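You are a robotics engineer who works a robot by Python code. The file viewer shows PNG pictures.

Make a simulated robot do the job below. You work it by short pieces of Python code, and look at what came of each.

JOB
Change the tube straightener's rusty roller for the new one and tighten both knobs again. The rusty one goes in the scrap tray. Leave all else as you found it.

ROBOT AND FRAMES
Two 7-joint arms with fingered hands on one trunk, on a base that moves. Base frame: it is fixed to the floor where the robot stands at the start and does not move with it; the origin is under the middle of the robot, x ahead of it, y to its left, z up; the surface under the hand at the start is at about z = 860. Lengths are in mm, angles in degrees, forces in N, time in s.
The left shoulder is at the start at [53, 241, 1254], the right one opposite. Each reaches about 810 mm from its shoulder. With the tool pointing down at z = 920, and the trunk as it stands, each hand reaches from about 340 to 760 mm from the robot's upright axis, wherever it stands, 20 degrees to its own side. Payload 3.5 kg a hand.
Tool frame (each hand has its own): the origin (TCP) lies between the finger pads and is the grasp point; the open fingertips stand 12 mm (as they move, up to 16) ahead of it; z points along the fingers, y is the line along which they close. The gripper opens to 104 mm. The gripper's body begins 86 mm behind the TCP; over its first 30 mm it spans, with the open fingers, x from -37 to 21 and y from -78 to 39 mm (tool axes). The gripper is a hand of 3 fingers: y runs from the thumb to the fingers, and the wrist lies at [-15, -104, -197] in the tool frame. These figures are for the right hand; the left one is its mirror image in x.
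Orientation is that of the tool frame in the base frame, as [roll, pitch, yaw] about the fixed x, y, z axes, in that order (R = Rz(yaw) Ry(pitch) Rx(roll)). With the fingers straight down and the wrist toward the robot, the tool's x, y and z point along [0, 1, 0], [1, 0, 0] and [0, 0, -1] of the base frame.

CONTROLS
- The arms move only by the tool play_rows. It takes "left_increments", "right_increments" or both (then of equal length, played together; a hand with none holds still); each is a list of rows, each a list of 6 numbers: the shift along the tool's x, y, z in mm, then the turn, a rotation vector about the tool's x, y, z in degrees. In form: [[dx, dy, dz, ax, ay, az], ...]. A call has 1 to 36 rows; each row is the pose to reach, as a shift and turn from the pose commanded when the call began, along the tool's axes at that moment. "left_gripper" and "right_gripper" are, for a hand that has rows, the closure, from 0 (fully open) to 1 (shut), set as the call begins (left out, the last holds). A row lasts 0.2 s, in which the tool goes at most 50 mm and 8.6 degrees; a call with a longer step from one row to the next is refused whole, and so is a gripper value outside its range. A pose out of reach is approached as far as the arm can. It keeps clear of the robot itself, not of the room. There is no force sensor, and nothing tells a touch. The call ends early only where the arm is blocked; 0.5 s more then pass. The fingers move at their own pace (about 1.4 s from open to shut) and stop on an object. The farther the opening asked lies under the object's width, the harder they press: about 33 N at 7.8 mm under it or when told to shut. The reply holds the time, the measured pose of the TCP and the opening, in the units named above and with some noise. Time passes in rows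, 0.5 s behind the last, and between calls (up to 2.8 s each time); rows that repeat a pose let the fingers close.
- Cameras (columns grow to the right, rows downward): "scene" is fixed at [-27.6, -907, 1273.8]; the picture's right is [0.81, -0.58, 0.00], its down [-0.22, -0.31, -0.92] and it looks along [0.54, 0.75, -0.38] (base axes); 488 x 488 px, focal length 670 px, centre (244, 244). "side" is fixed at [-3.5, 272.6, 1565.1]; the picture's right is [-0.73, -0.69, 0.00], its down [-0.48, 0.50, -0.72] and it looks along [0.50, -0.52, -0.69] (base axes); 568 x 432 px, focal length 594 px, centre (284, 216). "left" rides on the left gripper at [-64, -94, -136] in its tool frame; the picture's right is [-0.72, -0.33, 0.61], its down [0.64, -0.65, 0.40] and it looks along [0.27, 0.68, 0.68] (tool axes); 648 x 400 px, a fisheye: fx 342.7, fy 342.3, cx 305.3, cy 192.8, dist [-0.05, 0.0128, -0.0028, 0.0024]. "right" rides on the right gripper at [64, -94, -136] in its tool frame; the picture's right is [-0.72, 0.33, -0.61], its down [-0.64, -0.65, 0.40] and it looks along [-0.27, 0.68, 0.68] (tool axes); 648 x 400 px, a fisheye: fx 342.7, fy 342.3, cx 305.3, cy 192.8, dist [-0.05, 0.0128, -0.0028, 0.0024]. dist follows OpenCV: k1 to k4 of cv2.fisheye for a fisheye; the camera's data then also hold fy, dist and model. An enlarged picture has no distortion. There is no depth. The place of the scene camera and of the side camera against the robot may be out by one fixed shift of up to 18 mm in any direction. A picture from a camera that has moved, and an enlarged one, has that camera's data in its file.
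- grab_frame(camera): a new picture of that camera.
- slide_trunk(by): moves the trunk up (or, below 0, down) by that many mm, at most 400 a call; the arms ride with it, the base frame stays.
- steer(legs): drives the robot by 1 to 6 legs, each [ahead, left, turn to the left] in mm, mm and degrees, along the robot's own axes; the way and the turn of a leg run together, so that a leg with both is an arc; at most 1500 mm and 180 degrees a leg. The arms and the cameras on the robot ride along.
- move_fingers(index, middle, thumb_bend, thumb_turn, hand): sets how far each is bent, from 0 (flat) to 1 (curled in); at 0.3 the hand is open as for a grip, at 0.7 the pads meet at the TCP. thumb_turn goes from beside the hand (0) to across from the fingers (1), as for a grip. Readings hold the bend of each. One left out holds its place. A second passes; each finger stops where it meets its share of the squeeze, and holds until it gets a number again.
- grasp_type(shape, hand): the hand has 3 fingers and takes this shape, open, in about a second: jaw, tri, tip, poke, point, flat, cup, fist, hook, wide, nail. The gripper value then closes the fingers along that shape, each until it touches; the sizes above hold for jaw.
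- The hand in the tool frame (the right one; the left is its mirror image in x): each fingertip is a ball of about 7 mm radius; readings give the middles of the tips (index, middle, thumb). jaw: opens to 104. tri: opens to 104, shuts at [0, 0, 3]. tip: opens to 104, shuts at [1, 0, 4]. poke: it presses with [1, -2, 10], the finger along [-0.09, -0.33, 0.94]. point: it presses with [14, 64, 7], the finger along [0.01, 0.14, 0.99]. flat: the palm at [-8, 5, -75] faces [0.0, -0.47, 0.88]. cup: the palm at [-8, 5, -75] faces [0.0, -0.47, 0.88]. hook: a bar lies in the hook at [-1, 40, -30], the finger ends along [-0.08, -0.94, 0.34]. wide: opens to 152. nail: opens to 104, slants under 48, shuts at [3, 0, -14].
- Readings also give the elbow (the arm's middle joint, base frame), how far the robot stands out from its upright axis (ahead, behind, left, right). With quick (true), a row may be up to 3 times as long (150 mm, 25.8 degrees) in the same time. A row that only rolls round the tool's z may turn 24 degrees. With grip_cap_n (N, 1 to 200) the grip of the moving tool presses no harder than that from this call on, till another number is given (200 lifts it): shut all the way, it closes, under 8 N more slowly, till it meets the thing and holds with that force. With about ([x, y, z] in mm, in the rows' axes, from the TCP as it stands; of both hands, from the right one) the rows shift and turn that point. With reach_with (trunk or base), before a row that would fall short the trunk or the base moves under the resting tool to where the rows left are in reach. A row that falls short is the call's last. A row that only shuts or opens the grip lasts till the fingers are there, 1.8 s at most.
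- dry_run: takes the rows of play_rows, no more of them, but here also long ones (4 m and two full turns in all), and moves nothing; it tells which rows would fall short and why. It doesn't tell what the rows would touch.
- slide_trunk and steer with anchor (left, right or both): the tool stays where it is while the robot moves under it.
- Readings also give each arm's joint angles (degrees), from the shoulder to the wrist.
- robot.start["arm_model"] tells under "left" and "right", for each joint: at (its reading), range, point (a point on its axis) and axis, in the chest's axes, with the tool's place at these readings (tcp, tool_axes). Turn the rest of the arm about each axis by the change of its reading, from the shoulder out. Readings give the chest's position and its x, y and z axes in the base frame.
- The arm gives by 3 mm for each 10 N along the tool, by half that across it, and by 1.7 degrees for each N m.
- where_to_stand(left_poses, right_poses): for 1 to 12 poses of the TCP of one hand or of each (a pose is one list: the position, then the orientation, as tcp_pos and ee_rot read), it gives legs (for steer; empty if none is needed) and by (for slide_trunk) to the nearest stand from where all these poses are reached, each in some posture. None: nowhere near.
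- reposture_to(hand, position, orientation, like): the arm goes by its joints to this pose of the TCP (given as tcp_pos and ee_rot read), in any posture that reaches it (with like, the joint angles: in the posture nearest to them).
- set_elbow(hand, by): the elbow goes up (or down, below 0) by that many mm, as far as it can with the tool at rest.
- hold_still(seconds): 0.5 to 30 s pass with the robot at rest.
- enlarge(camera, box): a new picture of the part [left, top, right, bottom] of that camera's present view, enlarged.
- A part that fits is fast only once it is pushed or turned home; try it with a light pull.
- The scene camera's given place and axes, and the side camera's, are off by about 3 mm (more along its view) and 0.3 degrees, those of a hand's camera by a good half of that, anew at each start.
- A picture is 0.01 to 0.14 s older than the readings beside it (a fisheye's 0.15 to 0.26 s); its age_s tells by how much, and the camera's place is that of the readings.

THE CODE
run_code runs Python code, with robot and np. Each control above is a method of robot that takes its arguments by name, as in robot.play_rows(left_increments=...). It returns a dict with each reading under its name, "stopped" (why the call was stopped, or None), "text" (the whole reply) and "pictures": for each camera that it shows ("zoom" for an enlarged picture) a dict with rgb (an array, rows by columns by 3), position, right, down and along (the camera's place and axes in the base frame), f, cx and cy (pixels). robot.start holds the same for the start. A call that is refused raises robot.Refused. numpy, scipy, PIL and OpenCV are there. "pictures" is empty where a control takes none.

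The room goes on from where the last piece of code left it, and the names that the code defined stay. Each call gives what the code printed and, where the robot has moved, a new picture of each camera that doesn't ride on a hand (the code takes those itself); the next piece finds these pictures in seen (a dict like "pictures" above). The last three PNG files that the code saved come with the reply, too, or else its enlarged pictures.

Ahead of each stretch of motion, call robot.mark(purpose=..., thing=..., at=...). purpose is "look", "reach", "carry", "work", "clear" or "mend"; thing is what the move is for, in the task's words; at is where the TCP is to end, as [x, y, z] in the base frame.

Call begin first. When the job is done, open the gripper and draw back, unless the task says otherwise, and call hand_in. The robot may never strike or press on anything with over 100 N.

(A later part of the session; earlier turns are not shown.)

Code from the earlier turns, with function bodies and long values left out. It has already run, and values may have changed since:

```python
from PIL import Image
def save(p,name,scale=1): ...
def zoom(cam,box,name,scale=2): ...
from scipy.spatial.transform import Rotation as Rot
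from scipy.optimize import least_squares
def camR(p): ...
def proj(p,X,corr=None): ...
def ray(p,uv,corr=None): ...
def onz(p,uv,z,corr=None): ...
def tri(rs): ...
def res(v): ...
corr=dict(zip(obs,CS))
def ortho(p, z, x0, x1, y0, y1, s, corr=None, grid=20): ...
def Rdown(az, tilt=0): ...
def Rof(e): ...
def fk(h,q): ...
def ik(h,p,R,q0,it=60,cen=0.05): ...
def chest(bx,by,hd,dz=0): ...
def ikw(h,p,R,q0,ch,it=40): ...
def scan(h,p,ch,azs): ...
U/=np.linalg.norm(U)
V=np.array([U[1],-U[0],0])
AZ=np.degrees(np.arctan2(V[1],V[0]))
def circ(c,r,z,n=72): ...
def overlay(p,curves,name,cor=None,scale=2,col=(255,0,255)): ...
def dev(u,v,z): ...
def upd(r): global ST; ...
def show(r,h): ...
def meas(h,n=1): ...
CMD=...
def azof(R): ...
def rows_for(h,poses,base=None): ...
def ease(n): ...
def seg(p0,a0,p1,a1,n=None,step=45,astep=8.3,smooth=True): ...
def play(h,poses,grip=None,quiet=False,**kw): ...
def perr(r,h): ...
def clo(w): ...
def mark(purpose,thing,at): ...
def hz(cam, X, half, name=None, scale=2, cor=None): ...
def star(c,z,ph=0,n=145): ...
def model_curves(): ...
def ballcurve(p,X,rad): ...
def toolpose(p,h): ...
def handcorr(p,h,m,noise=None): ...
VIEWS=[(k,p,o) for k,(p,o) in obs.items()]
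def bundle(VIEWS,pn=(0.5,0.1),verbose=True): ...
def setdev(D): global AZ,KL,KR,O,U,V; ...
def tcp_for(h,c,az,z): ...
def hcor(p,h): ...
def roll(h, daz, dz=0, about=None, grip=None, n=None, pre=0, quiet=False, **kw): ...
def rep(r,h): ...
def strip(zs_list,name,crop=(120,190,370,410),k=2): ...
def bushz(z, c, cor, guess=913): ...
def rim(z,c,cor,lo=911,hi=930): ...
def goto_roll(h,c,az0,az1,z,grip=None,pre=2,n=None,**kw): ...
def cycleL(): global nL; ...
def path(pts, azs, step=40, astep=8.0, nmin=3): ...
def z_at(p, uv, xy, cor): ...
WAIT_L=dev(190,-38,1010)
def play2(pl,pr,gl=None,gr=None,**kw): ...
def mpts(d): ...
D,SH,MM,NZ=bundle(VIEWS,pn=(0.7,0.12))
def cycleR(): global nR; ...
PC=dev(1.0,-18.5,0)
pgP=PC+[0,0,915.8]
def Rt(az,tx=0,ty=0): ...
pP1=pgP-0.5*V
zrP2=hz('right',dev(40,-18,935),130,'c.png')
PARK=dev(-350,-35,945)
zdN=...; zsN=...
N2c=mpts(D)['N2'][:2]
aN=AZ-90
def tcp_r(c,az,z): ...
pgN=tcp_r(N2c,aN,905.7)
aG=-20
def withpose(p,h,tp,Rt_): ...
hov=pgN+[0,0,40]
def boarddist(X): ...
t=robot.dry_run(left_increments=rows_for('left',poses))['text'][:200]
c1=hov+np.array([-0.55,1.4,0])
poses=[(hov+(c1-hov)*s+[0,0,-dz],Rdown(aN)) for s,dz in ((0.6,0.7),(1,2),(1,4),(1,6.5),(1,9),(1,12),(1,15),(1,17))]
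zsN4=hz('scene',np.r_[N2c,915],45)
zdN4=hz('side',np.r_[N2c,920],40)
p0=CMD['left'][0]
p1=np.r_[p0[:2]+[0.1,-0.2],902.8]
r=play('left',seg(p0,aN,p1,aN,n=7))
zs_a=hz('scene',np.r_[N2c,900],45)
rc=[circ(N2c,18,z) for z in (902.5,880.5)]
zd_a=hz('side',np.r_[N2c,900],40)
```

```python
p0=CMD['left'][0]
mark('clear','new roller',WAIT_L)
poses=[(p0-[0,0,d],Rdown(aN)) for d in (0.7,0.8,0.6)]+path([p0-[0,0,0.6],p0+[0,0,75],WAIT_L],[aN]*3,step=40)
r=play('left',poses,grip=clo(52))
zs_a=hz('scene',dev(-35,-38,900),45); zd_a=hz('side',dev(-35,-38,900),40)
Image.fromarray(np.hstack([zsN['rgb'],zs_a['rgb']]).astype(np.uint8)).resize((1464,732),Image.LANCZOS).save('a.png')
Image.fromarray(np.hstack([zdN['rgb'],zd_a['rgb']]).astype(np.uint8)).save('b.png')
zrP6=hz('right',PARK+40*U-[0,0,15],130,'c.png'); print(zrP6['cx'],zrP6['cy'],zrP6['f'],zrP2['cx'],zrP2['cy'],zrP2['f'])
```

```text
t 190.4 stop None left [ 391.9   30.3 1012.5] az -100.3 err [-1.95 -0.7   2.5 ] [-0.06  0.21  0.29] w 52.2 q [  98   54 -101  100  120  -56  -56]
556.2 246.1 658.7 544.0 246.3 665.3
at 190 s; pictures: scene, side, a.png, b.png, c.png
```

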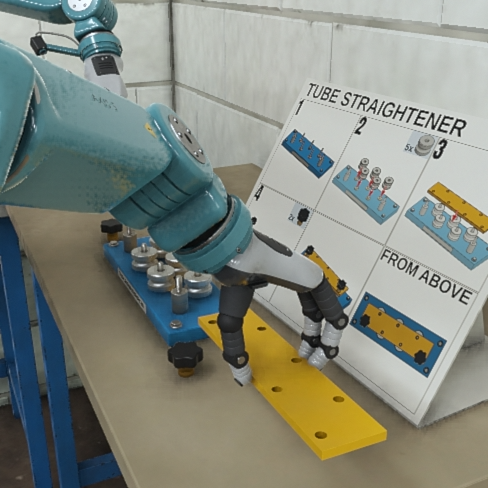

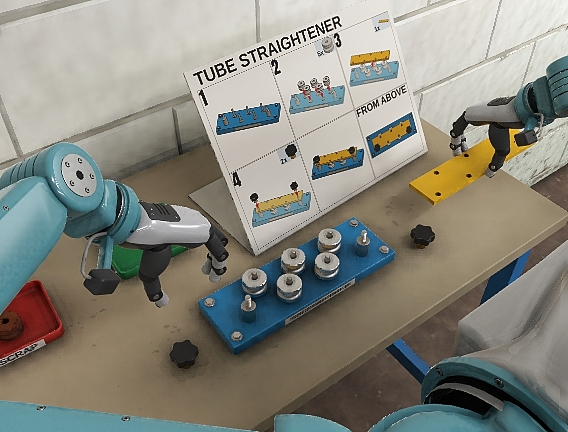

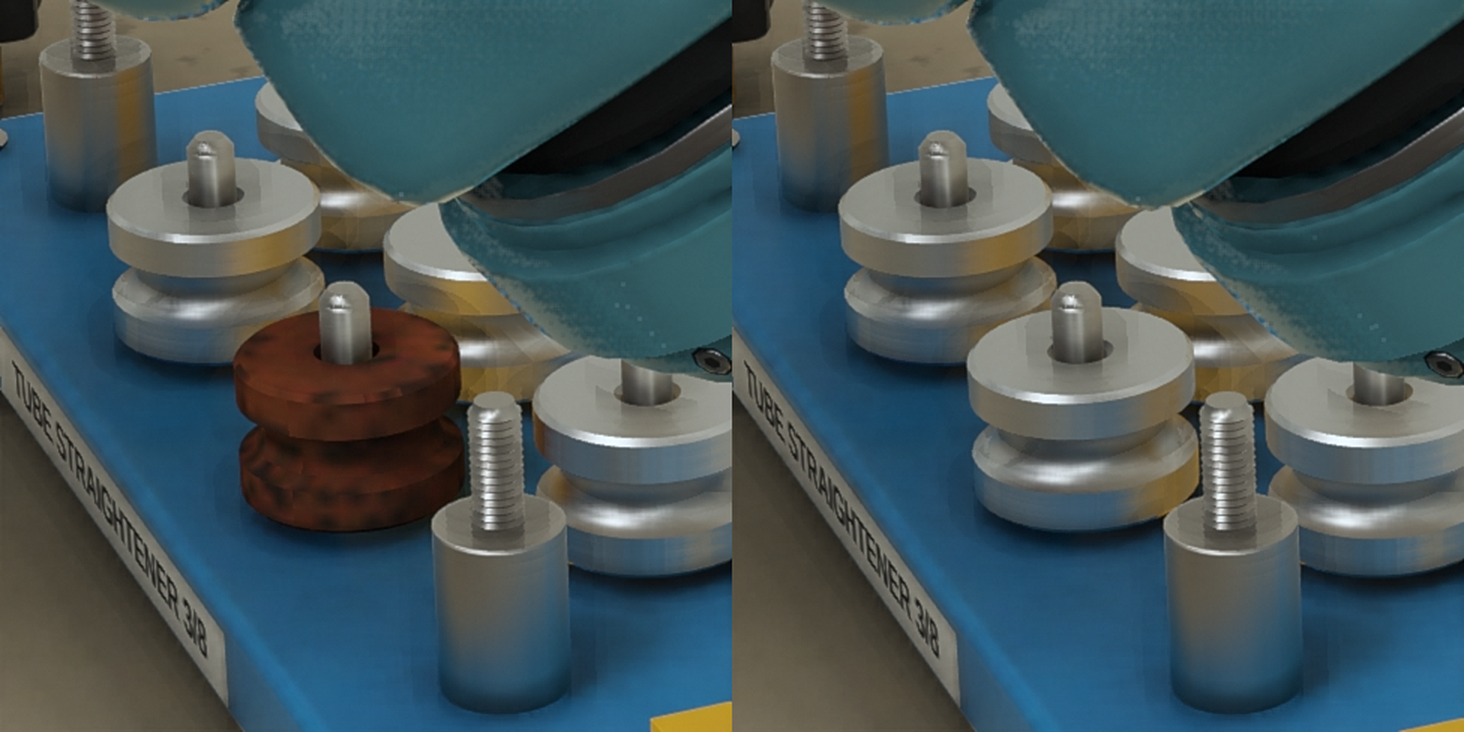

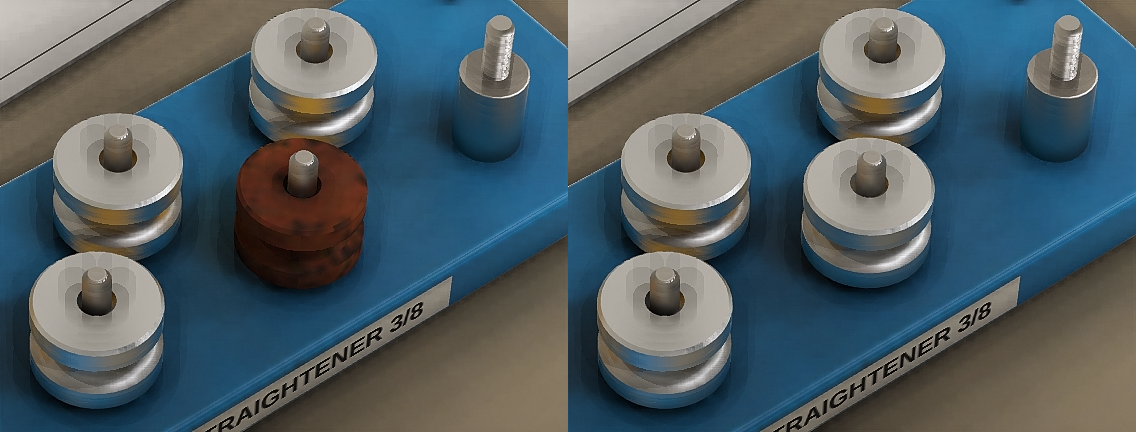

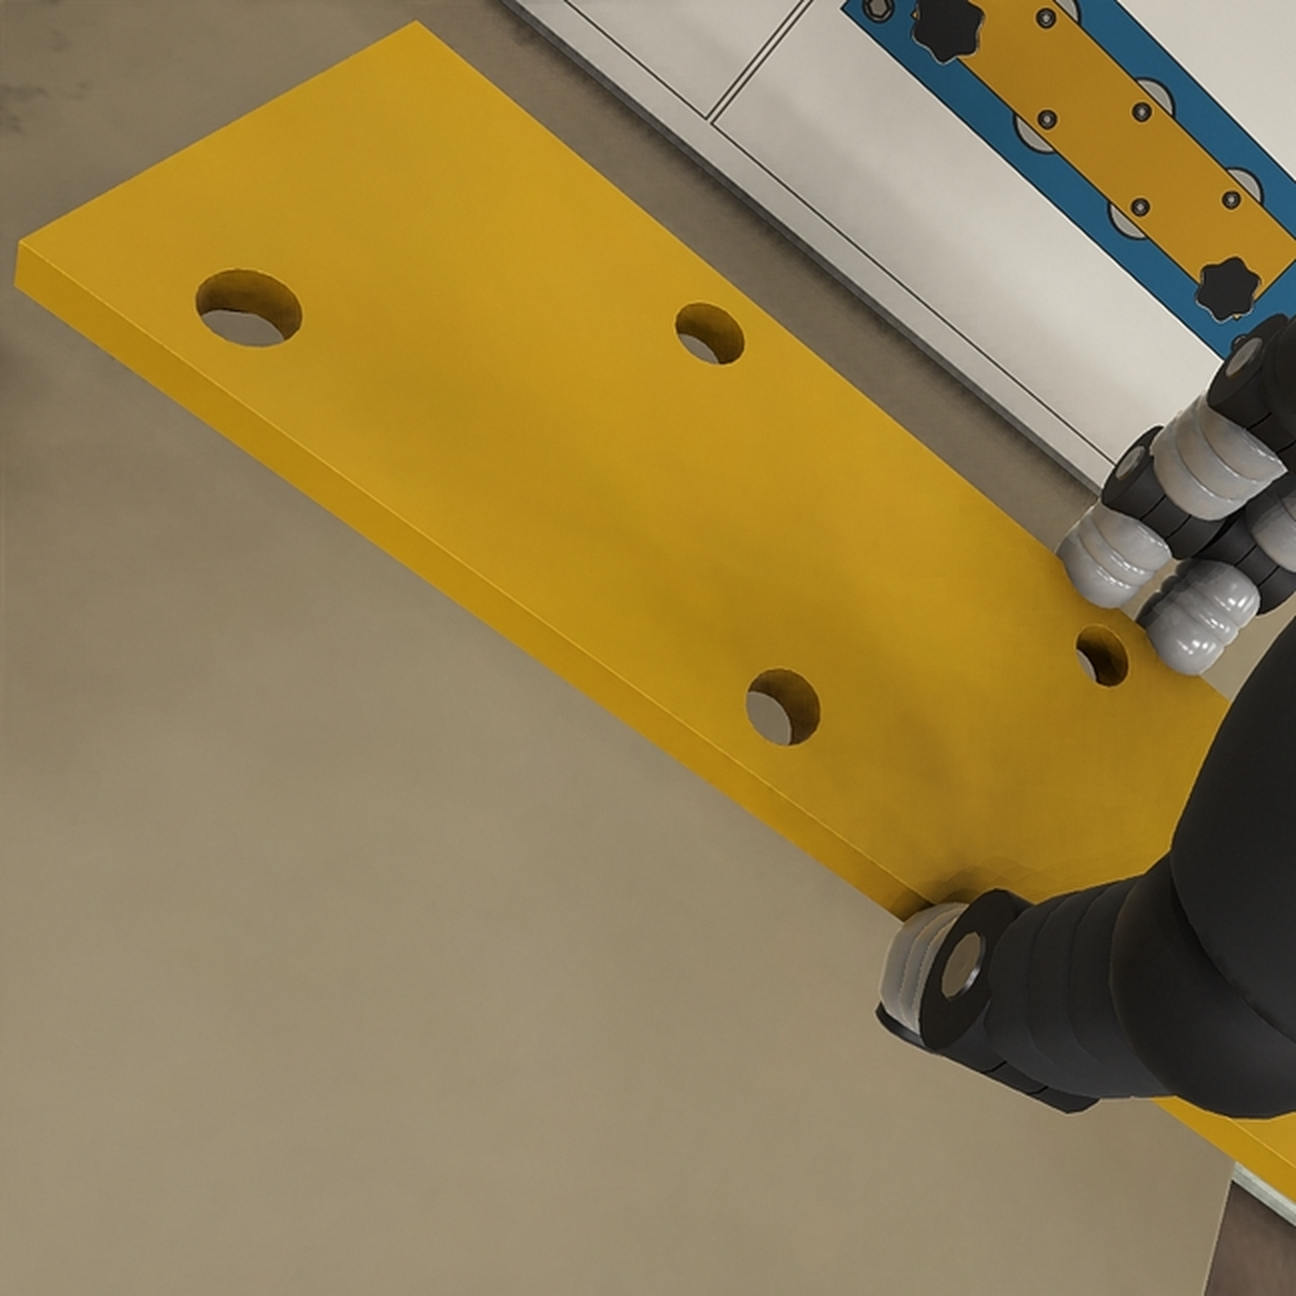

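```python
RPL2=Rt(AZ,-1.5,-0.5)
hovP=pP1+[0,0,30]
p0=CMD['right'][0]
pp=path([p0,dev(-290,-33,968),dev(-50,-21,972),hovP+[0,0,1]],[AZ]*4,step=32)
n=len(pp)
poses=[(p,Rt(AZ,-1.5,-1.5+1.0*(i+1)/n)) for i,(p,_) in enumerate(pp)]+[(hovP+[0,0,0.3],RPL2),(hovP,RPL2)]
mark('carry','top plate',pgP)
r=play('right',poses); print(r['right_fingertips'])
zsP=hz('scene',PC+[0,0,925],60,'a.png')
zdP=hz('side',PC+[0,0,925],85,'b.png')
zrP=hz('right',dev(50,-25,925),130,'c.png')
zlP=hz('left',PC+[0,0,925],100)
```

```text
t 194.1 stop None right [ 378.4 -158.4  945.6] az -10.7 err [ 0.68 -0.24 -0.2 ] [-0.12 -0.08 -0.1 ] w 45.3 q [  93   13 -109  106   43  -80  105]
[[6.4, 31.4, 4.5], [-11.7, 31.8, 4.3], [0.8, -33.6, 2.9]]
at 194 s; pictures: scene, side, a.png, b.png, c.png
```

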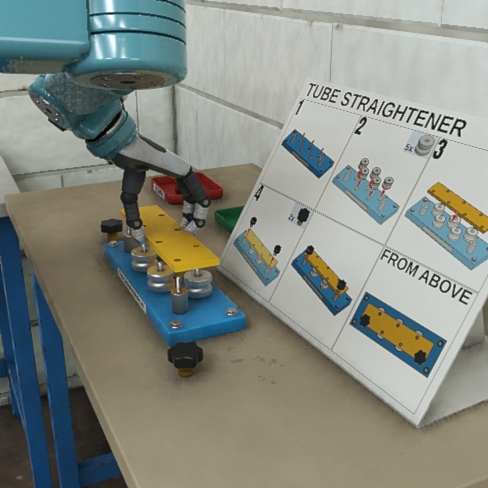

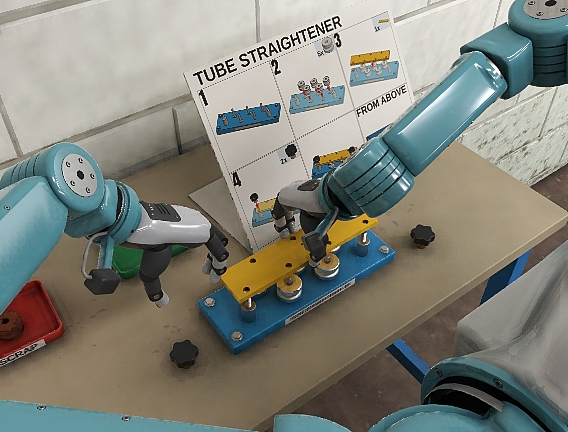

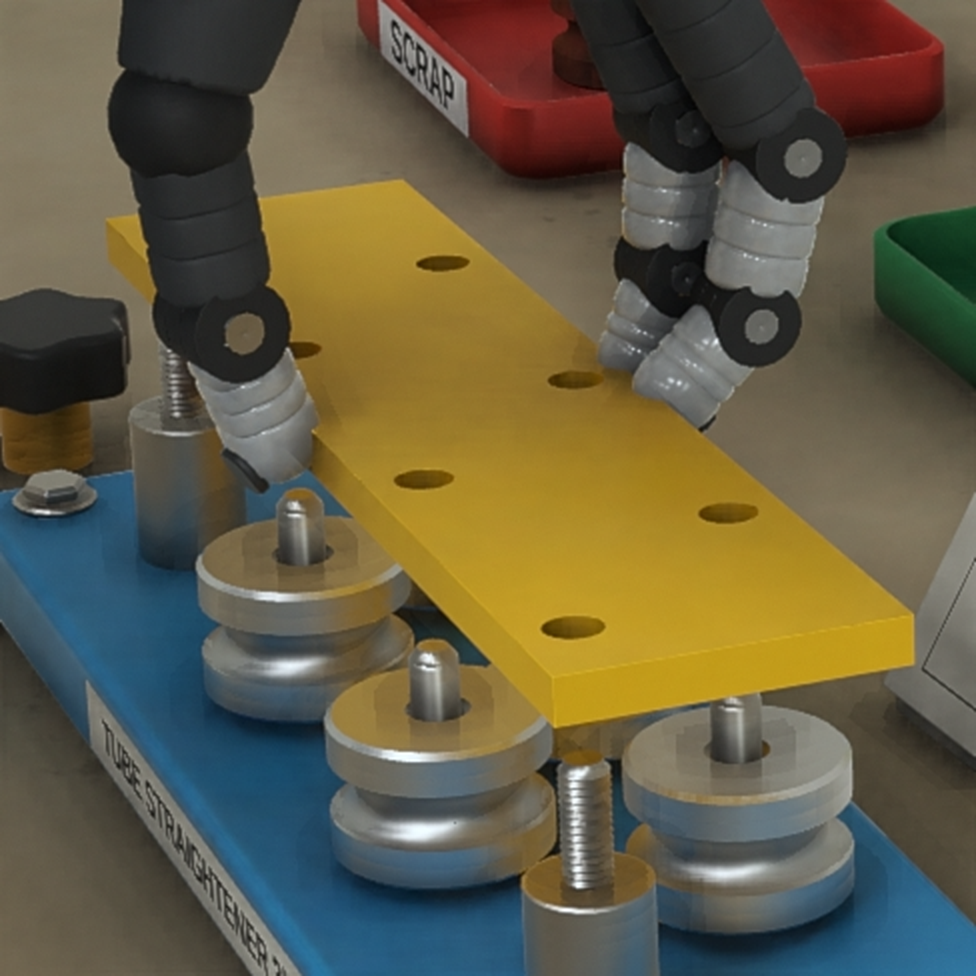

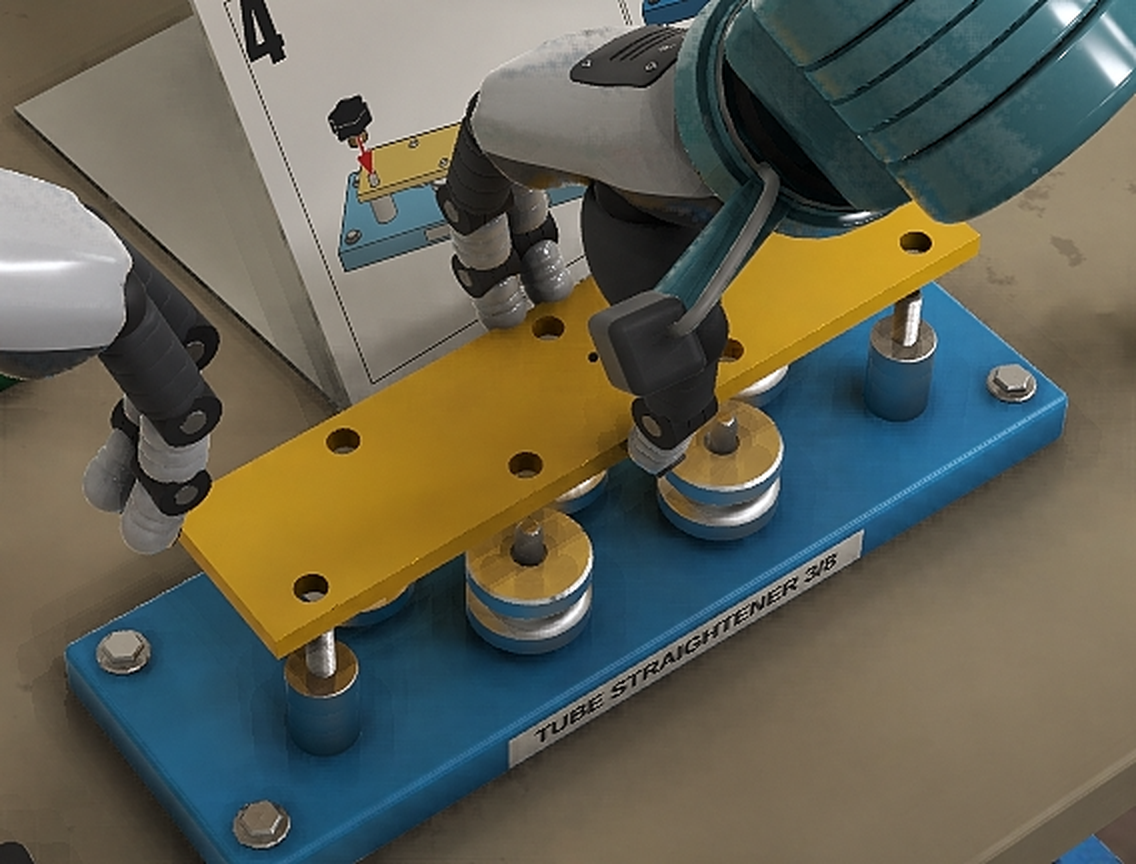

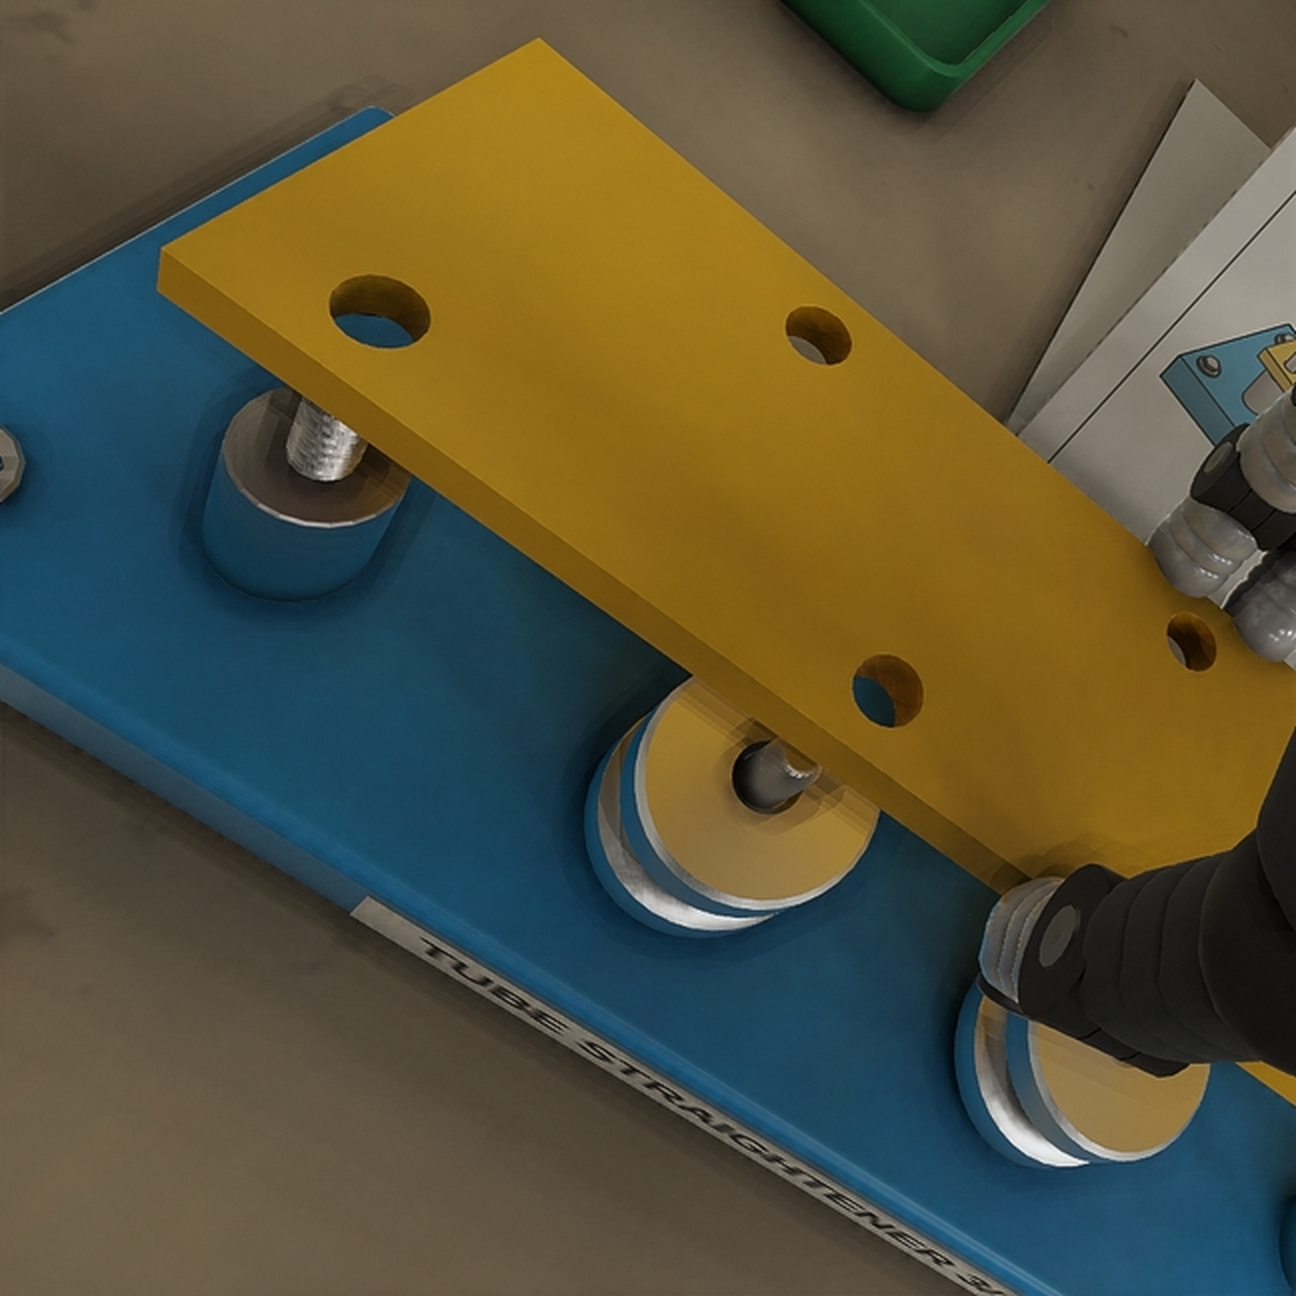

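```python
XM=mpts(D); XM['HL']=np.r_[XM['KL'][:2],D[2]]; XM['HR']=np.r_[XM['KR'][:2],D[2]]
C0=dev(0,-18.76,D[2]); B=np.array([U,V,[0,0,1]]).T
def platefit(views):
    def place(v,X): return C0+v[:3]+(X-C0)@Rot.from_rotvec(np.radians(v[3:])).as_matrix().T
    def res(v): return np.concatenate([(proj(p,place(v,np.array([XM[n] for n in o])),c)-np.array(list(o.values()))/2).ravel() for p,c,o in views])
    s=least_squares(res,[0,0,25,0,0,0]); v=s.x
    print('rms px',np.sqrt(np.mean(s.fun**2)).round(2),'shift u,v,z',B.T@v[:3],'rot u,v,z',B.T@v[3:])
    for n in ('HL','HR'): print(n,'bottom of hole off by u,v; z',B.T@(place(v,XM[n]-[0,0,8])-np.r_[XM[n][:2],0]))
    return v
v=platefit([(zsP,corr['scene'],dict(F1=(443,263),F2=(575,380),F3=(728,513),N2=(424,479),HR=(573,627),cNL=(107,219),cFL=(403,180),cNR=(552,677),cFR=(913,615))),
          (zdP,corr['side'],dict(HL=(311,587),F1=(343,440),F2=(548,327),N1=(526,464),HR=(916,242),cNL=(276,641),cNR=(979,237)))])
# the same fit on the start pictures, as a zero check
v0=platefit([(p,corr[k],{n:uv for n,uv in o.items() if n[0] in 'FNc'}) for k,p,o in VIEWS[:2]])
```

```text
rms px 0.43 shift u,v,z [ 0.42  0.6  28.76] rot u,v,z [ 0.59 -2.04 -0.64]
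HL bottom of hole off by u,v; z [  0.28   1.67 930.16]
HR bottom of hole off by u,v; z [  0.42  -0.64 937.64]
rms px 0.5 shift u,v,z [-0.06  0.01  0.13] rot u,v,z [-0.16 -0.    0.03]
HL bottom of hole off by u,v; z [ -0.07  -0.02 905.01]
HR bottom of hole off by u,v; z [ -0.07   0.08 905.03]
at 194 s; pictures: none, as the robot has not moved
```

```python
def plate_move(v,target_dz,n=5,frac=None,**kw):
    # bring the plate from pose v to level and centred, target_dz above its seat
    p0,R0_=CMD['right']; c=C0+v[:3]; poses=[]
    for i,s in enumerate(ease(n)):
        f=min(1,s*(frac or 1))
        dR=Rot.from_rotvec(-np.radians(v[3:])*f).as_matrix()
        cn=c+np.r_[-v[:2]*f,(target_dz-v[2])*s]
        poses.append((cn+dR@(p0-c),dR@R0_))
    return play('right',poses,**kw)
vv=v-v0
r=plate_move(vv,23.0,n=5); print(r['right_fingertips'])
zsP=hz('scene',PC+[0,0,925],60,'a.png')
zdP=hz('side',PC+[0,0,925],85,'b.png')
```

```text
t 195.4 stop None right [ 376.1 -158.7  941.3] az -10.0 err [-0.86 -0.03  1.13] [-0.28 -0.29  0.01] w 45.3 q [  92   15 -109  108   40  -78  106]
[[6.4, 31.4, 4.5], [-11.7, 31.8, 4.3], [0.8, -33.6, 2.9]]
at 195 s; pictures: scene, side, a.png, b.png
```

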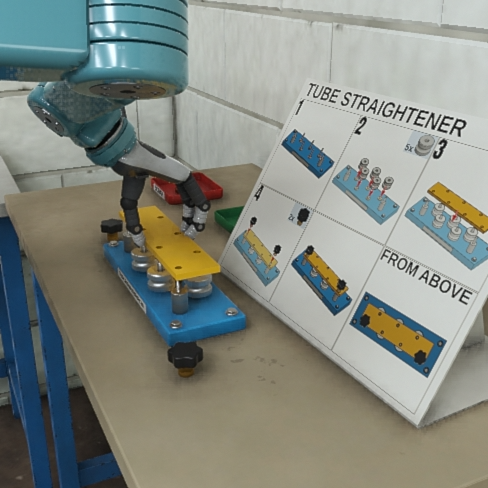

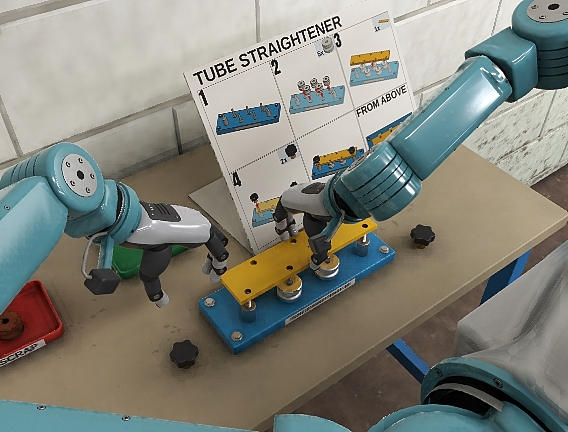

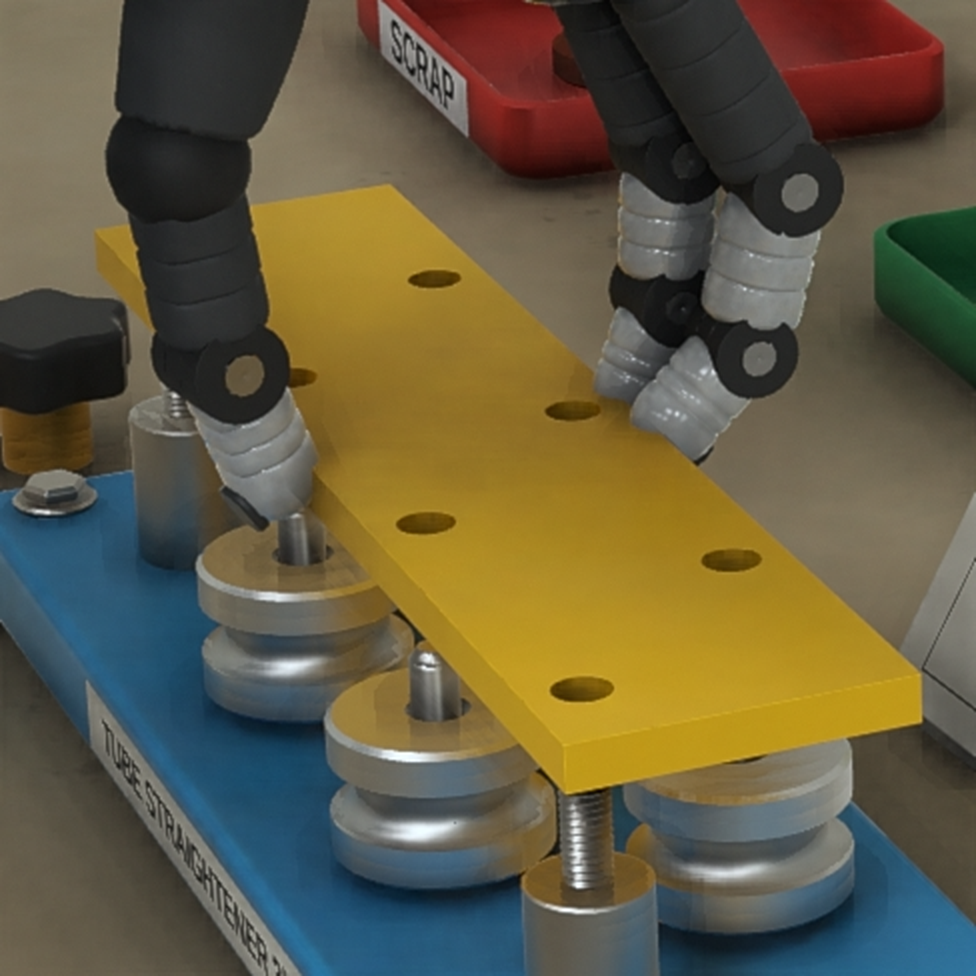

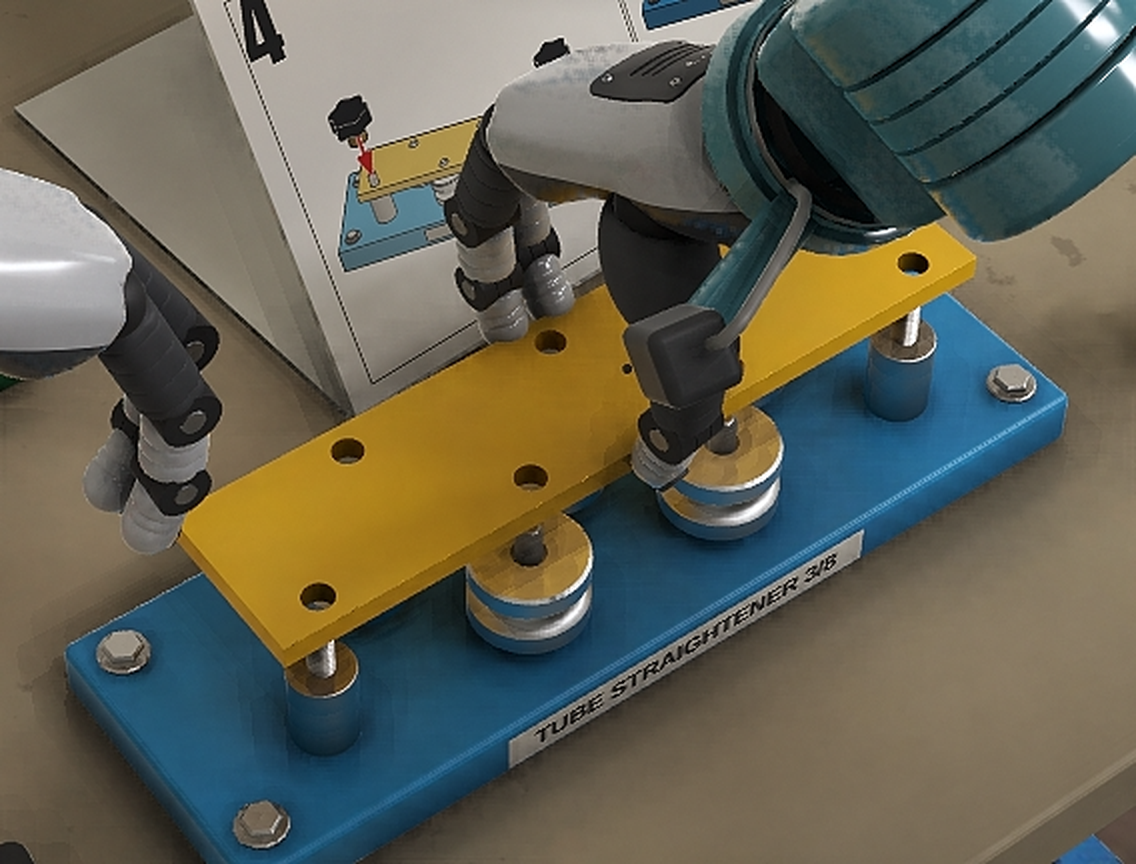

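```python
v=platefit([(zsP,corr['scene'],dict(F1=(434.5,279),F2=(572,411),F3=(731,560),N2=(425.5,523),HR=(582,689),cNL=(95,231),cFL=(388,185),cNR=(564,746),cFR=(920,674))),
          (zdP,corr['side'],dict(HL=(318,596.5),F1=(347,450.5),F2=(550,342),N1=(530,477),HR=(912.5,263.5),cNL=(284,650),cNR=(975,260)))])
```

```text
rms px 0.47 shift u,v,z [ 0.1  -0.2  23.13] rot u,v,z [-0.42  0.08  0.22]
HL bottom of hole off by u,v; z [  0.04  -0.55 928.07]
HR bottom of hole off by u,v; z [  0.04   0.26 927.79]
at 195 s; pictures: none, as the robot has not moved
```

```python
vv=(v-v0); vv[3:]*=0.7
r=plate_move(vv,6.5,n=9,frac=8); print(r['right_fingertips'])
zsP=hz('scene',PC+[0,0,925],60,'a.png')
zdP=hz('side',PC+[0,0,925],85,'b.png')
```

```text
t 197.4 stop None right [ 377.5 -158.1  923.9] az -10.1 err [0.34 0.77 0.23] [-0.11 -0.2   0.05] w 45.3 q [  89   14 -110  106   38  -77  107]
[[6.4, 31.4, 4.5], [-11.7, 31.8, 4.3], [0.8, -33.6, 2.9]]
at 197 s; pictures: scene, side, a.png, b.png
```

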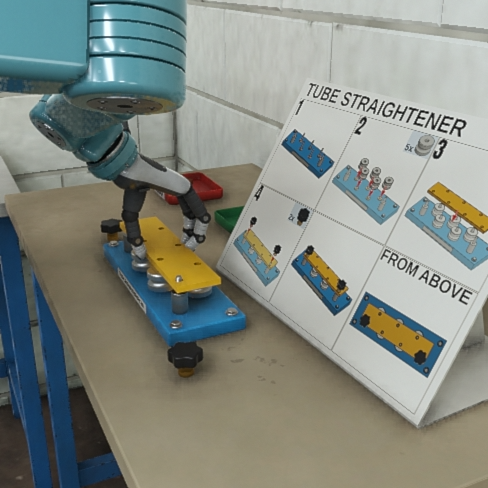

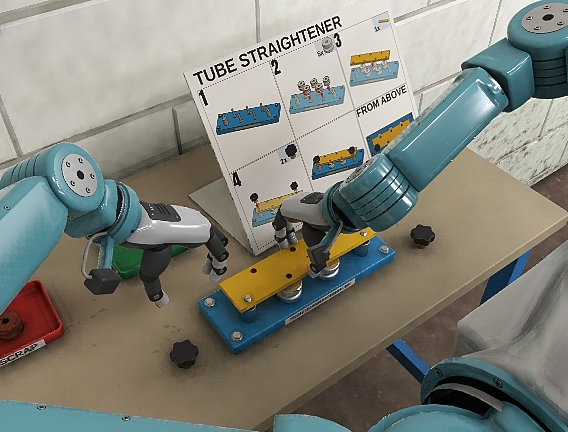

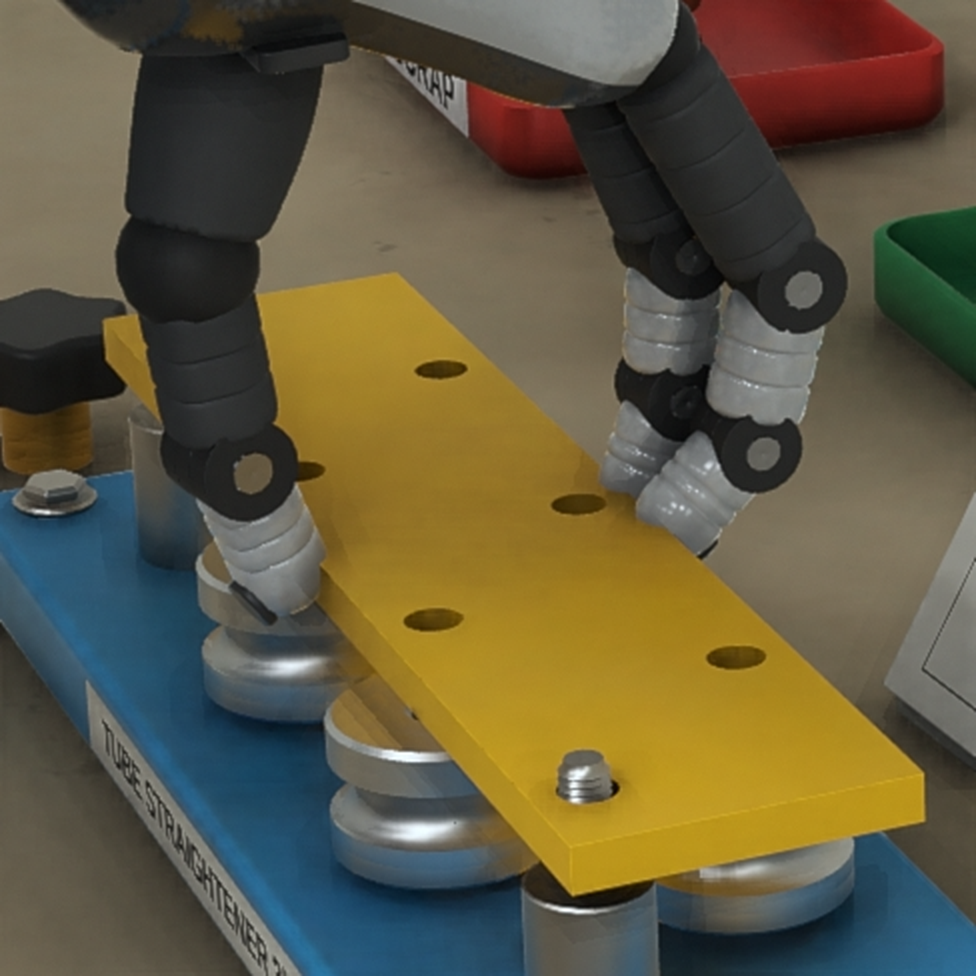

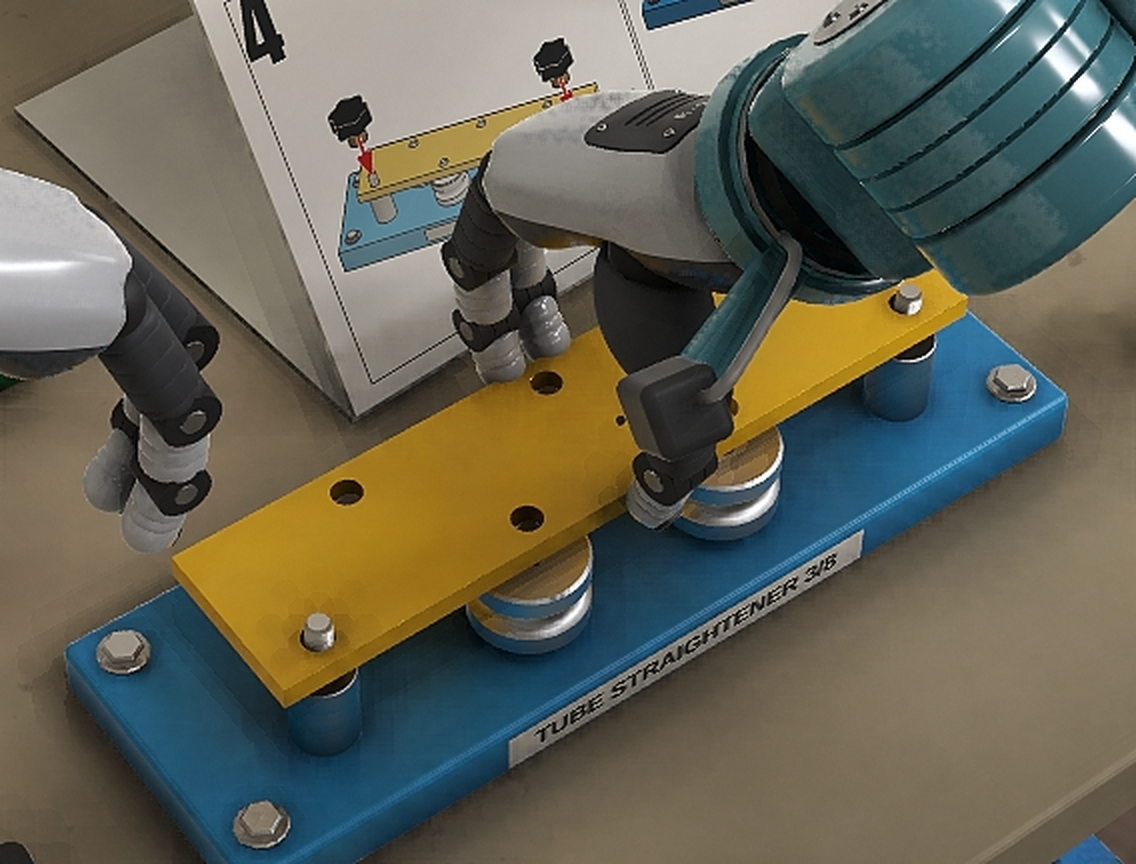

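```python
p0,Rr=CMD['right']
r=play('right',[(p0-np.array([0,0,7.8*s]),Rr) for s in ease(5)])
zs_a=hz('scene',PC+[0,0,912],55)
p0=CMD['right'][0]
mark('clear','top plate',p0+[0,0,25])
r=play('right',[(p0+[0,0,d],Rr) for d in (0.2,0.4,0.7,4,13,23,28)],grip=clo(70))
zs_b=hz('scene',PC+[0,0,912],55)
Image.fromarray(np.hstack([zs_a['rgb'],zs_b['rgb']]).astype(np.uint8)).resize((1464,732),Image.LANCZOS).save('a.png')
overlay(zs_b,model_curves(),'b.png',corr['scene'])
zl=hz('left',dev(30,-20,912),90,'c.png')
```

```text
t 198.6 stop None right [ 377.9 -158.6  916.4] az -10.1 err [0.74 0.27 0.53] [-0.11 -0.2   0.05] w 45.3 q [  89   14 -111  105   37  -76  107]
t 201.2 stop None right [ 377.2 -158.9  945. ] az -10.0 err [ 0.04 -0.03  1.13] [ 0.12 -0.04  0.16] w 73.2 q [  91   15 -109  108   40  -78  106]
at 201 s; pictures: scene, side, a.png, b.png, c.png
```

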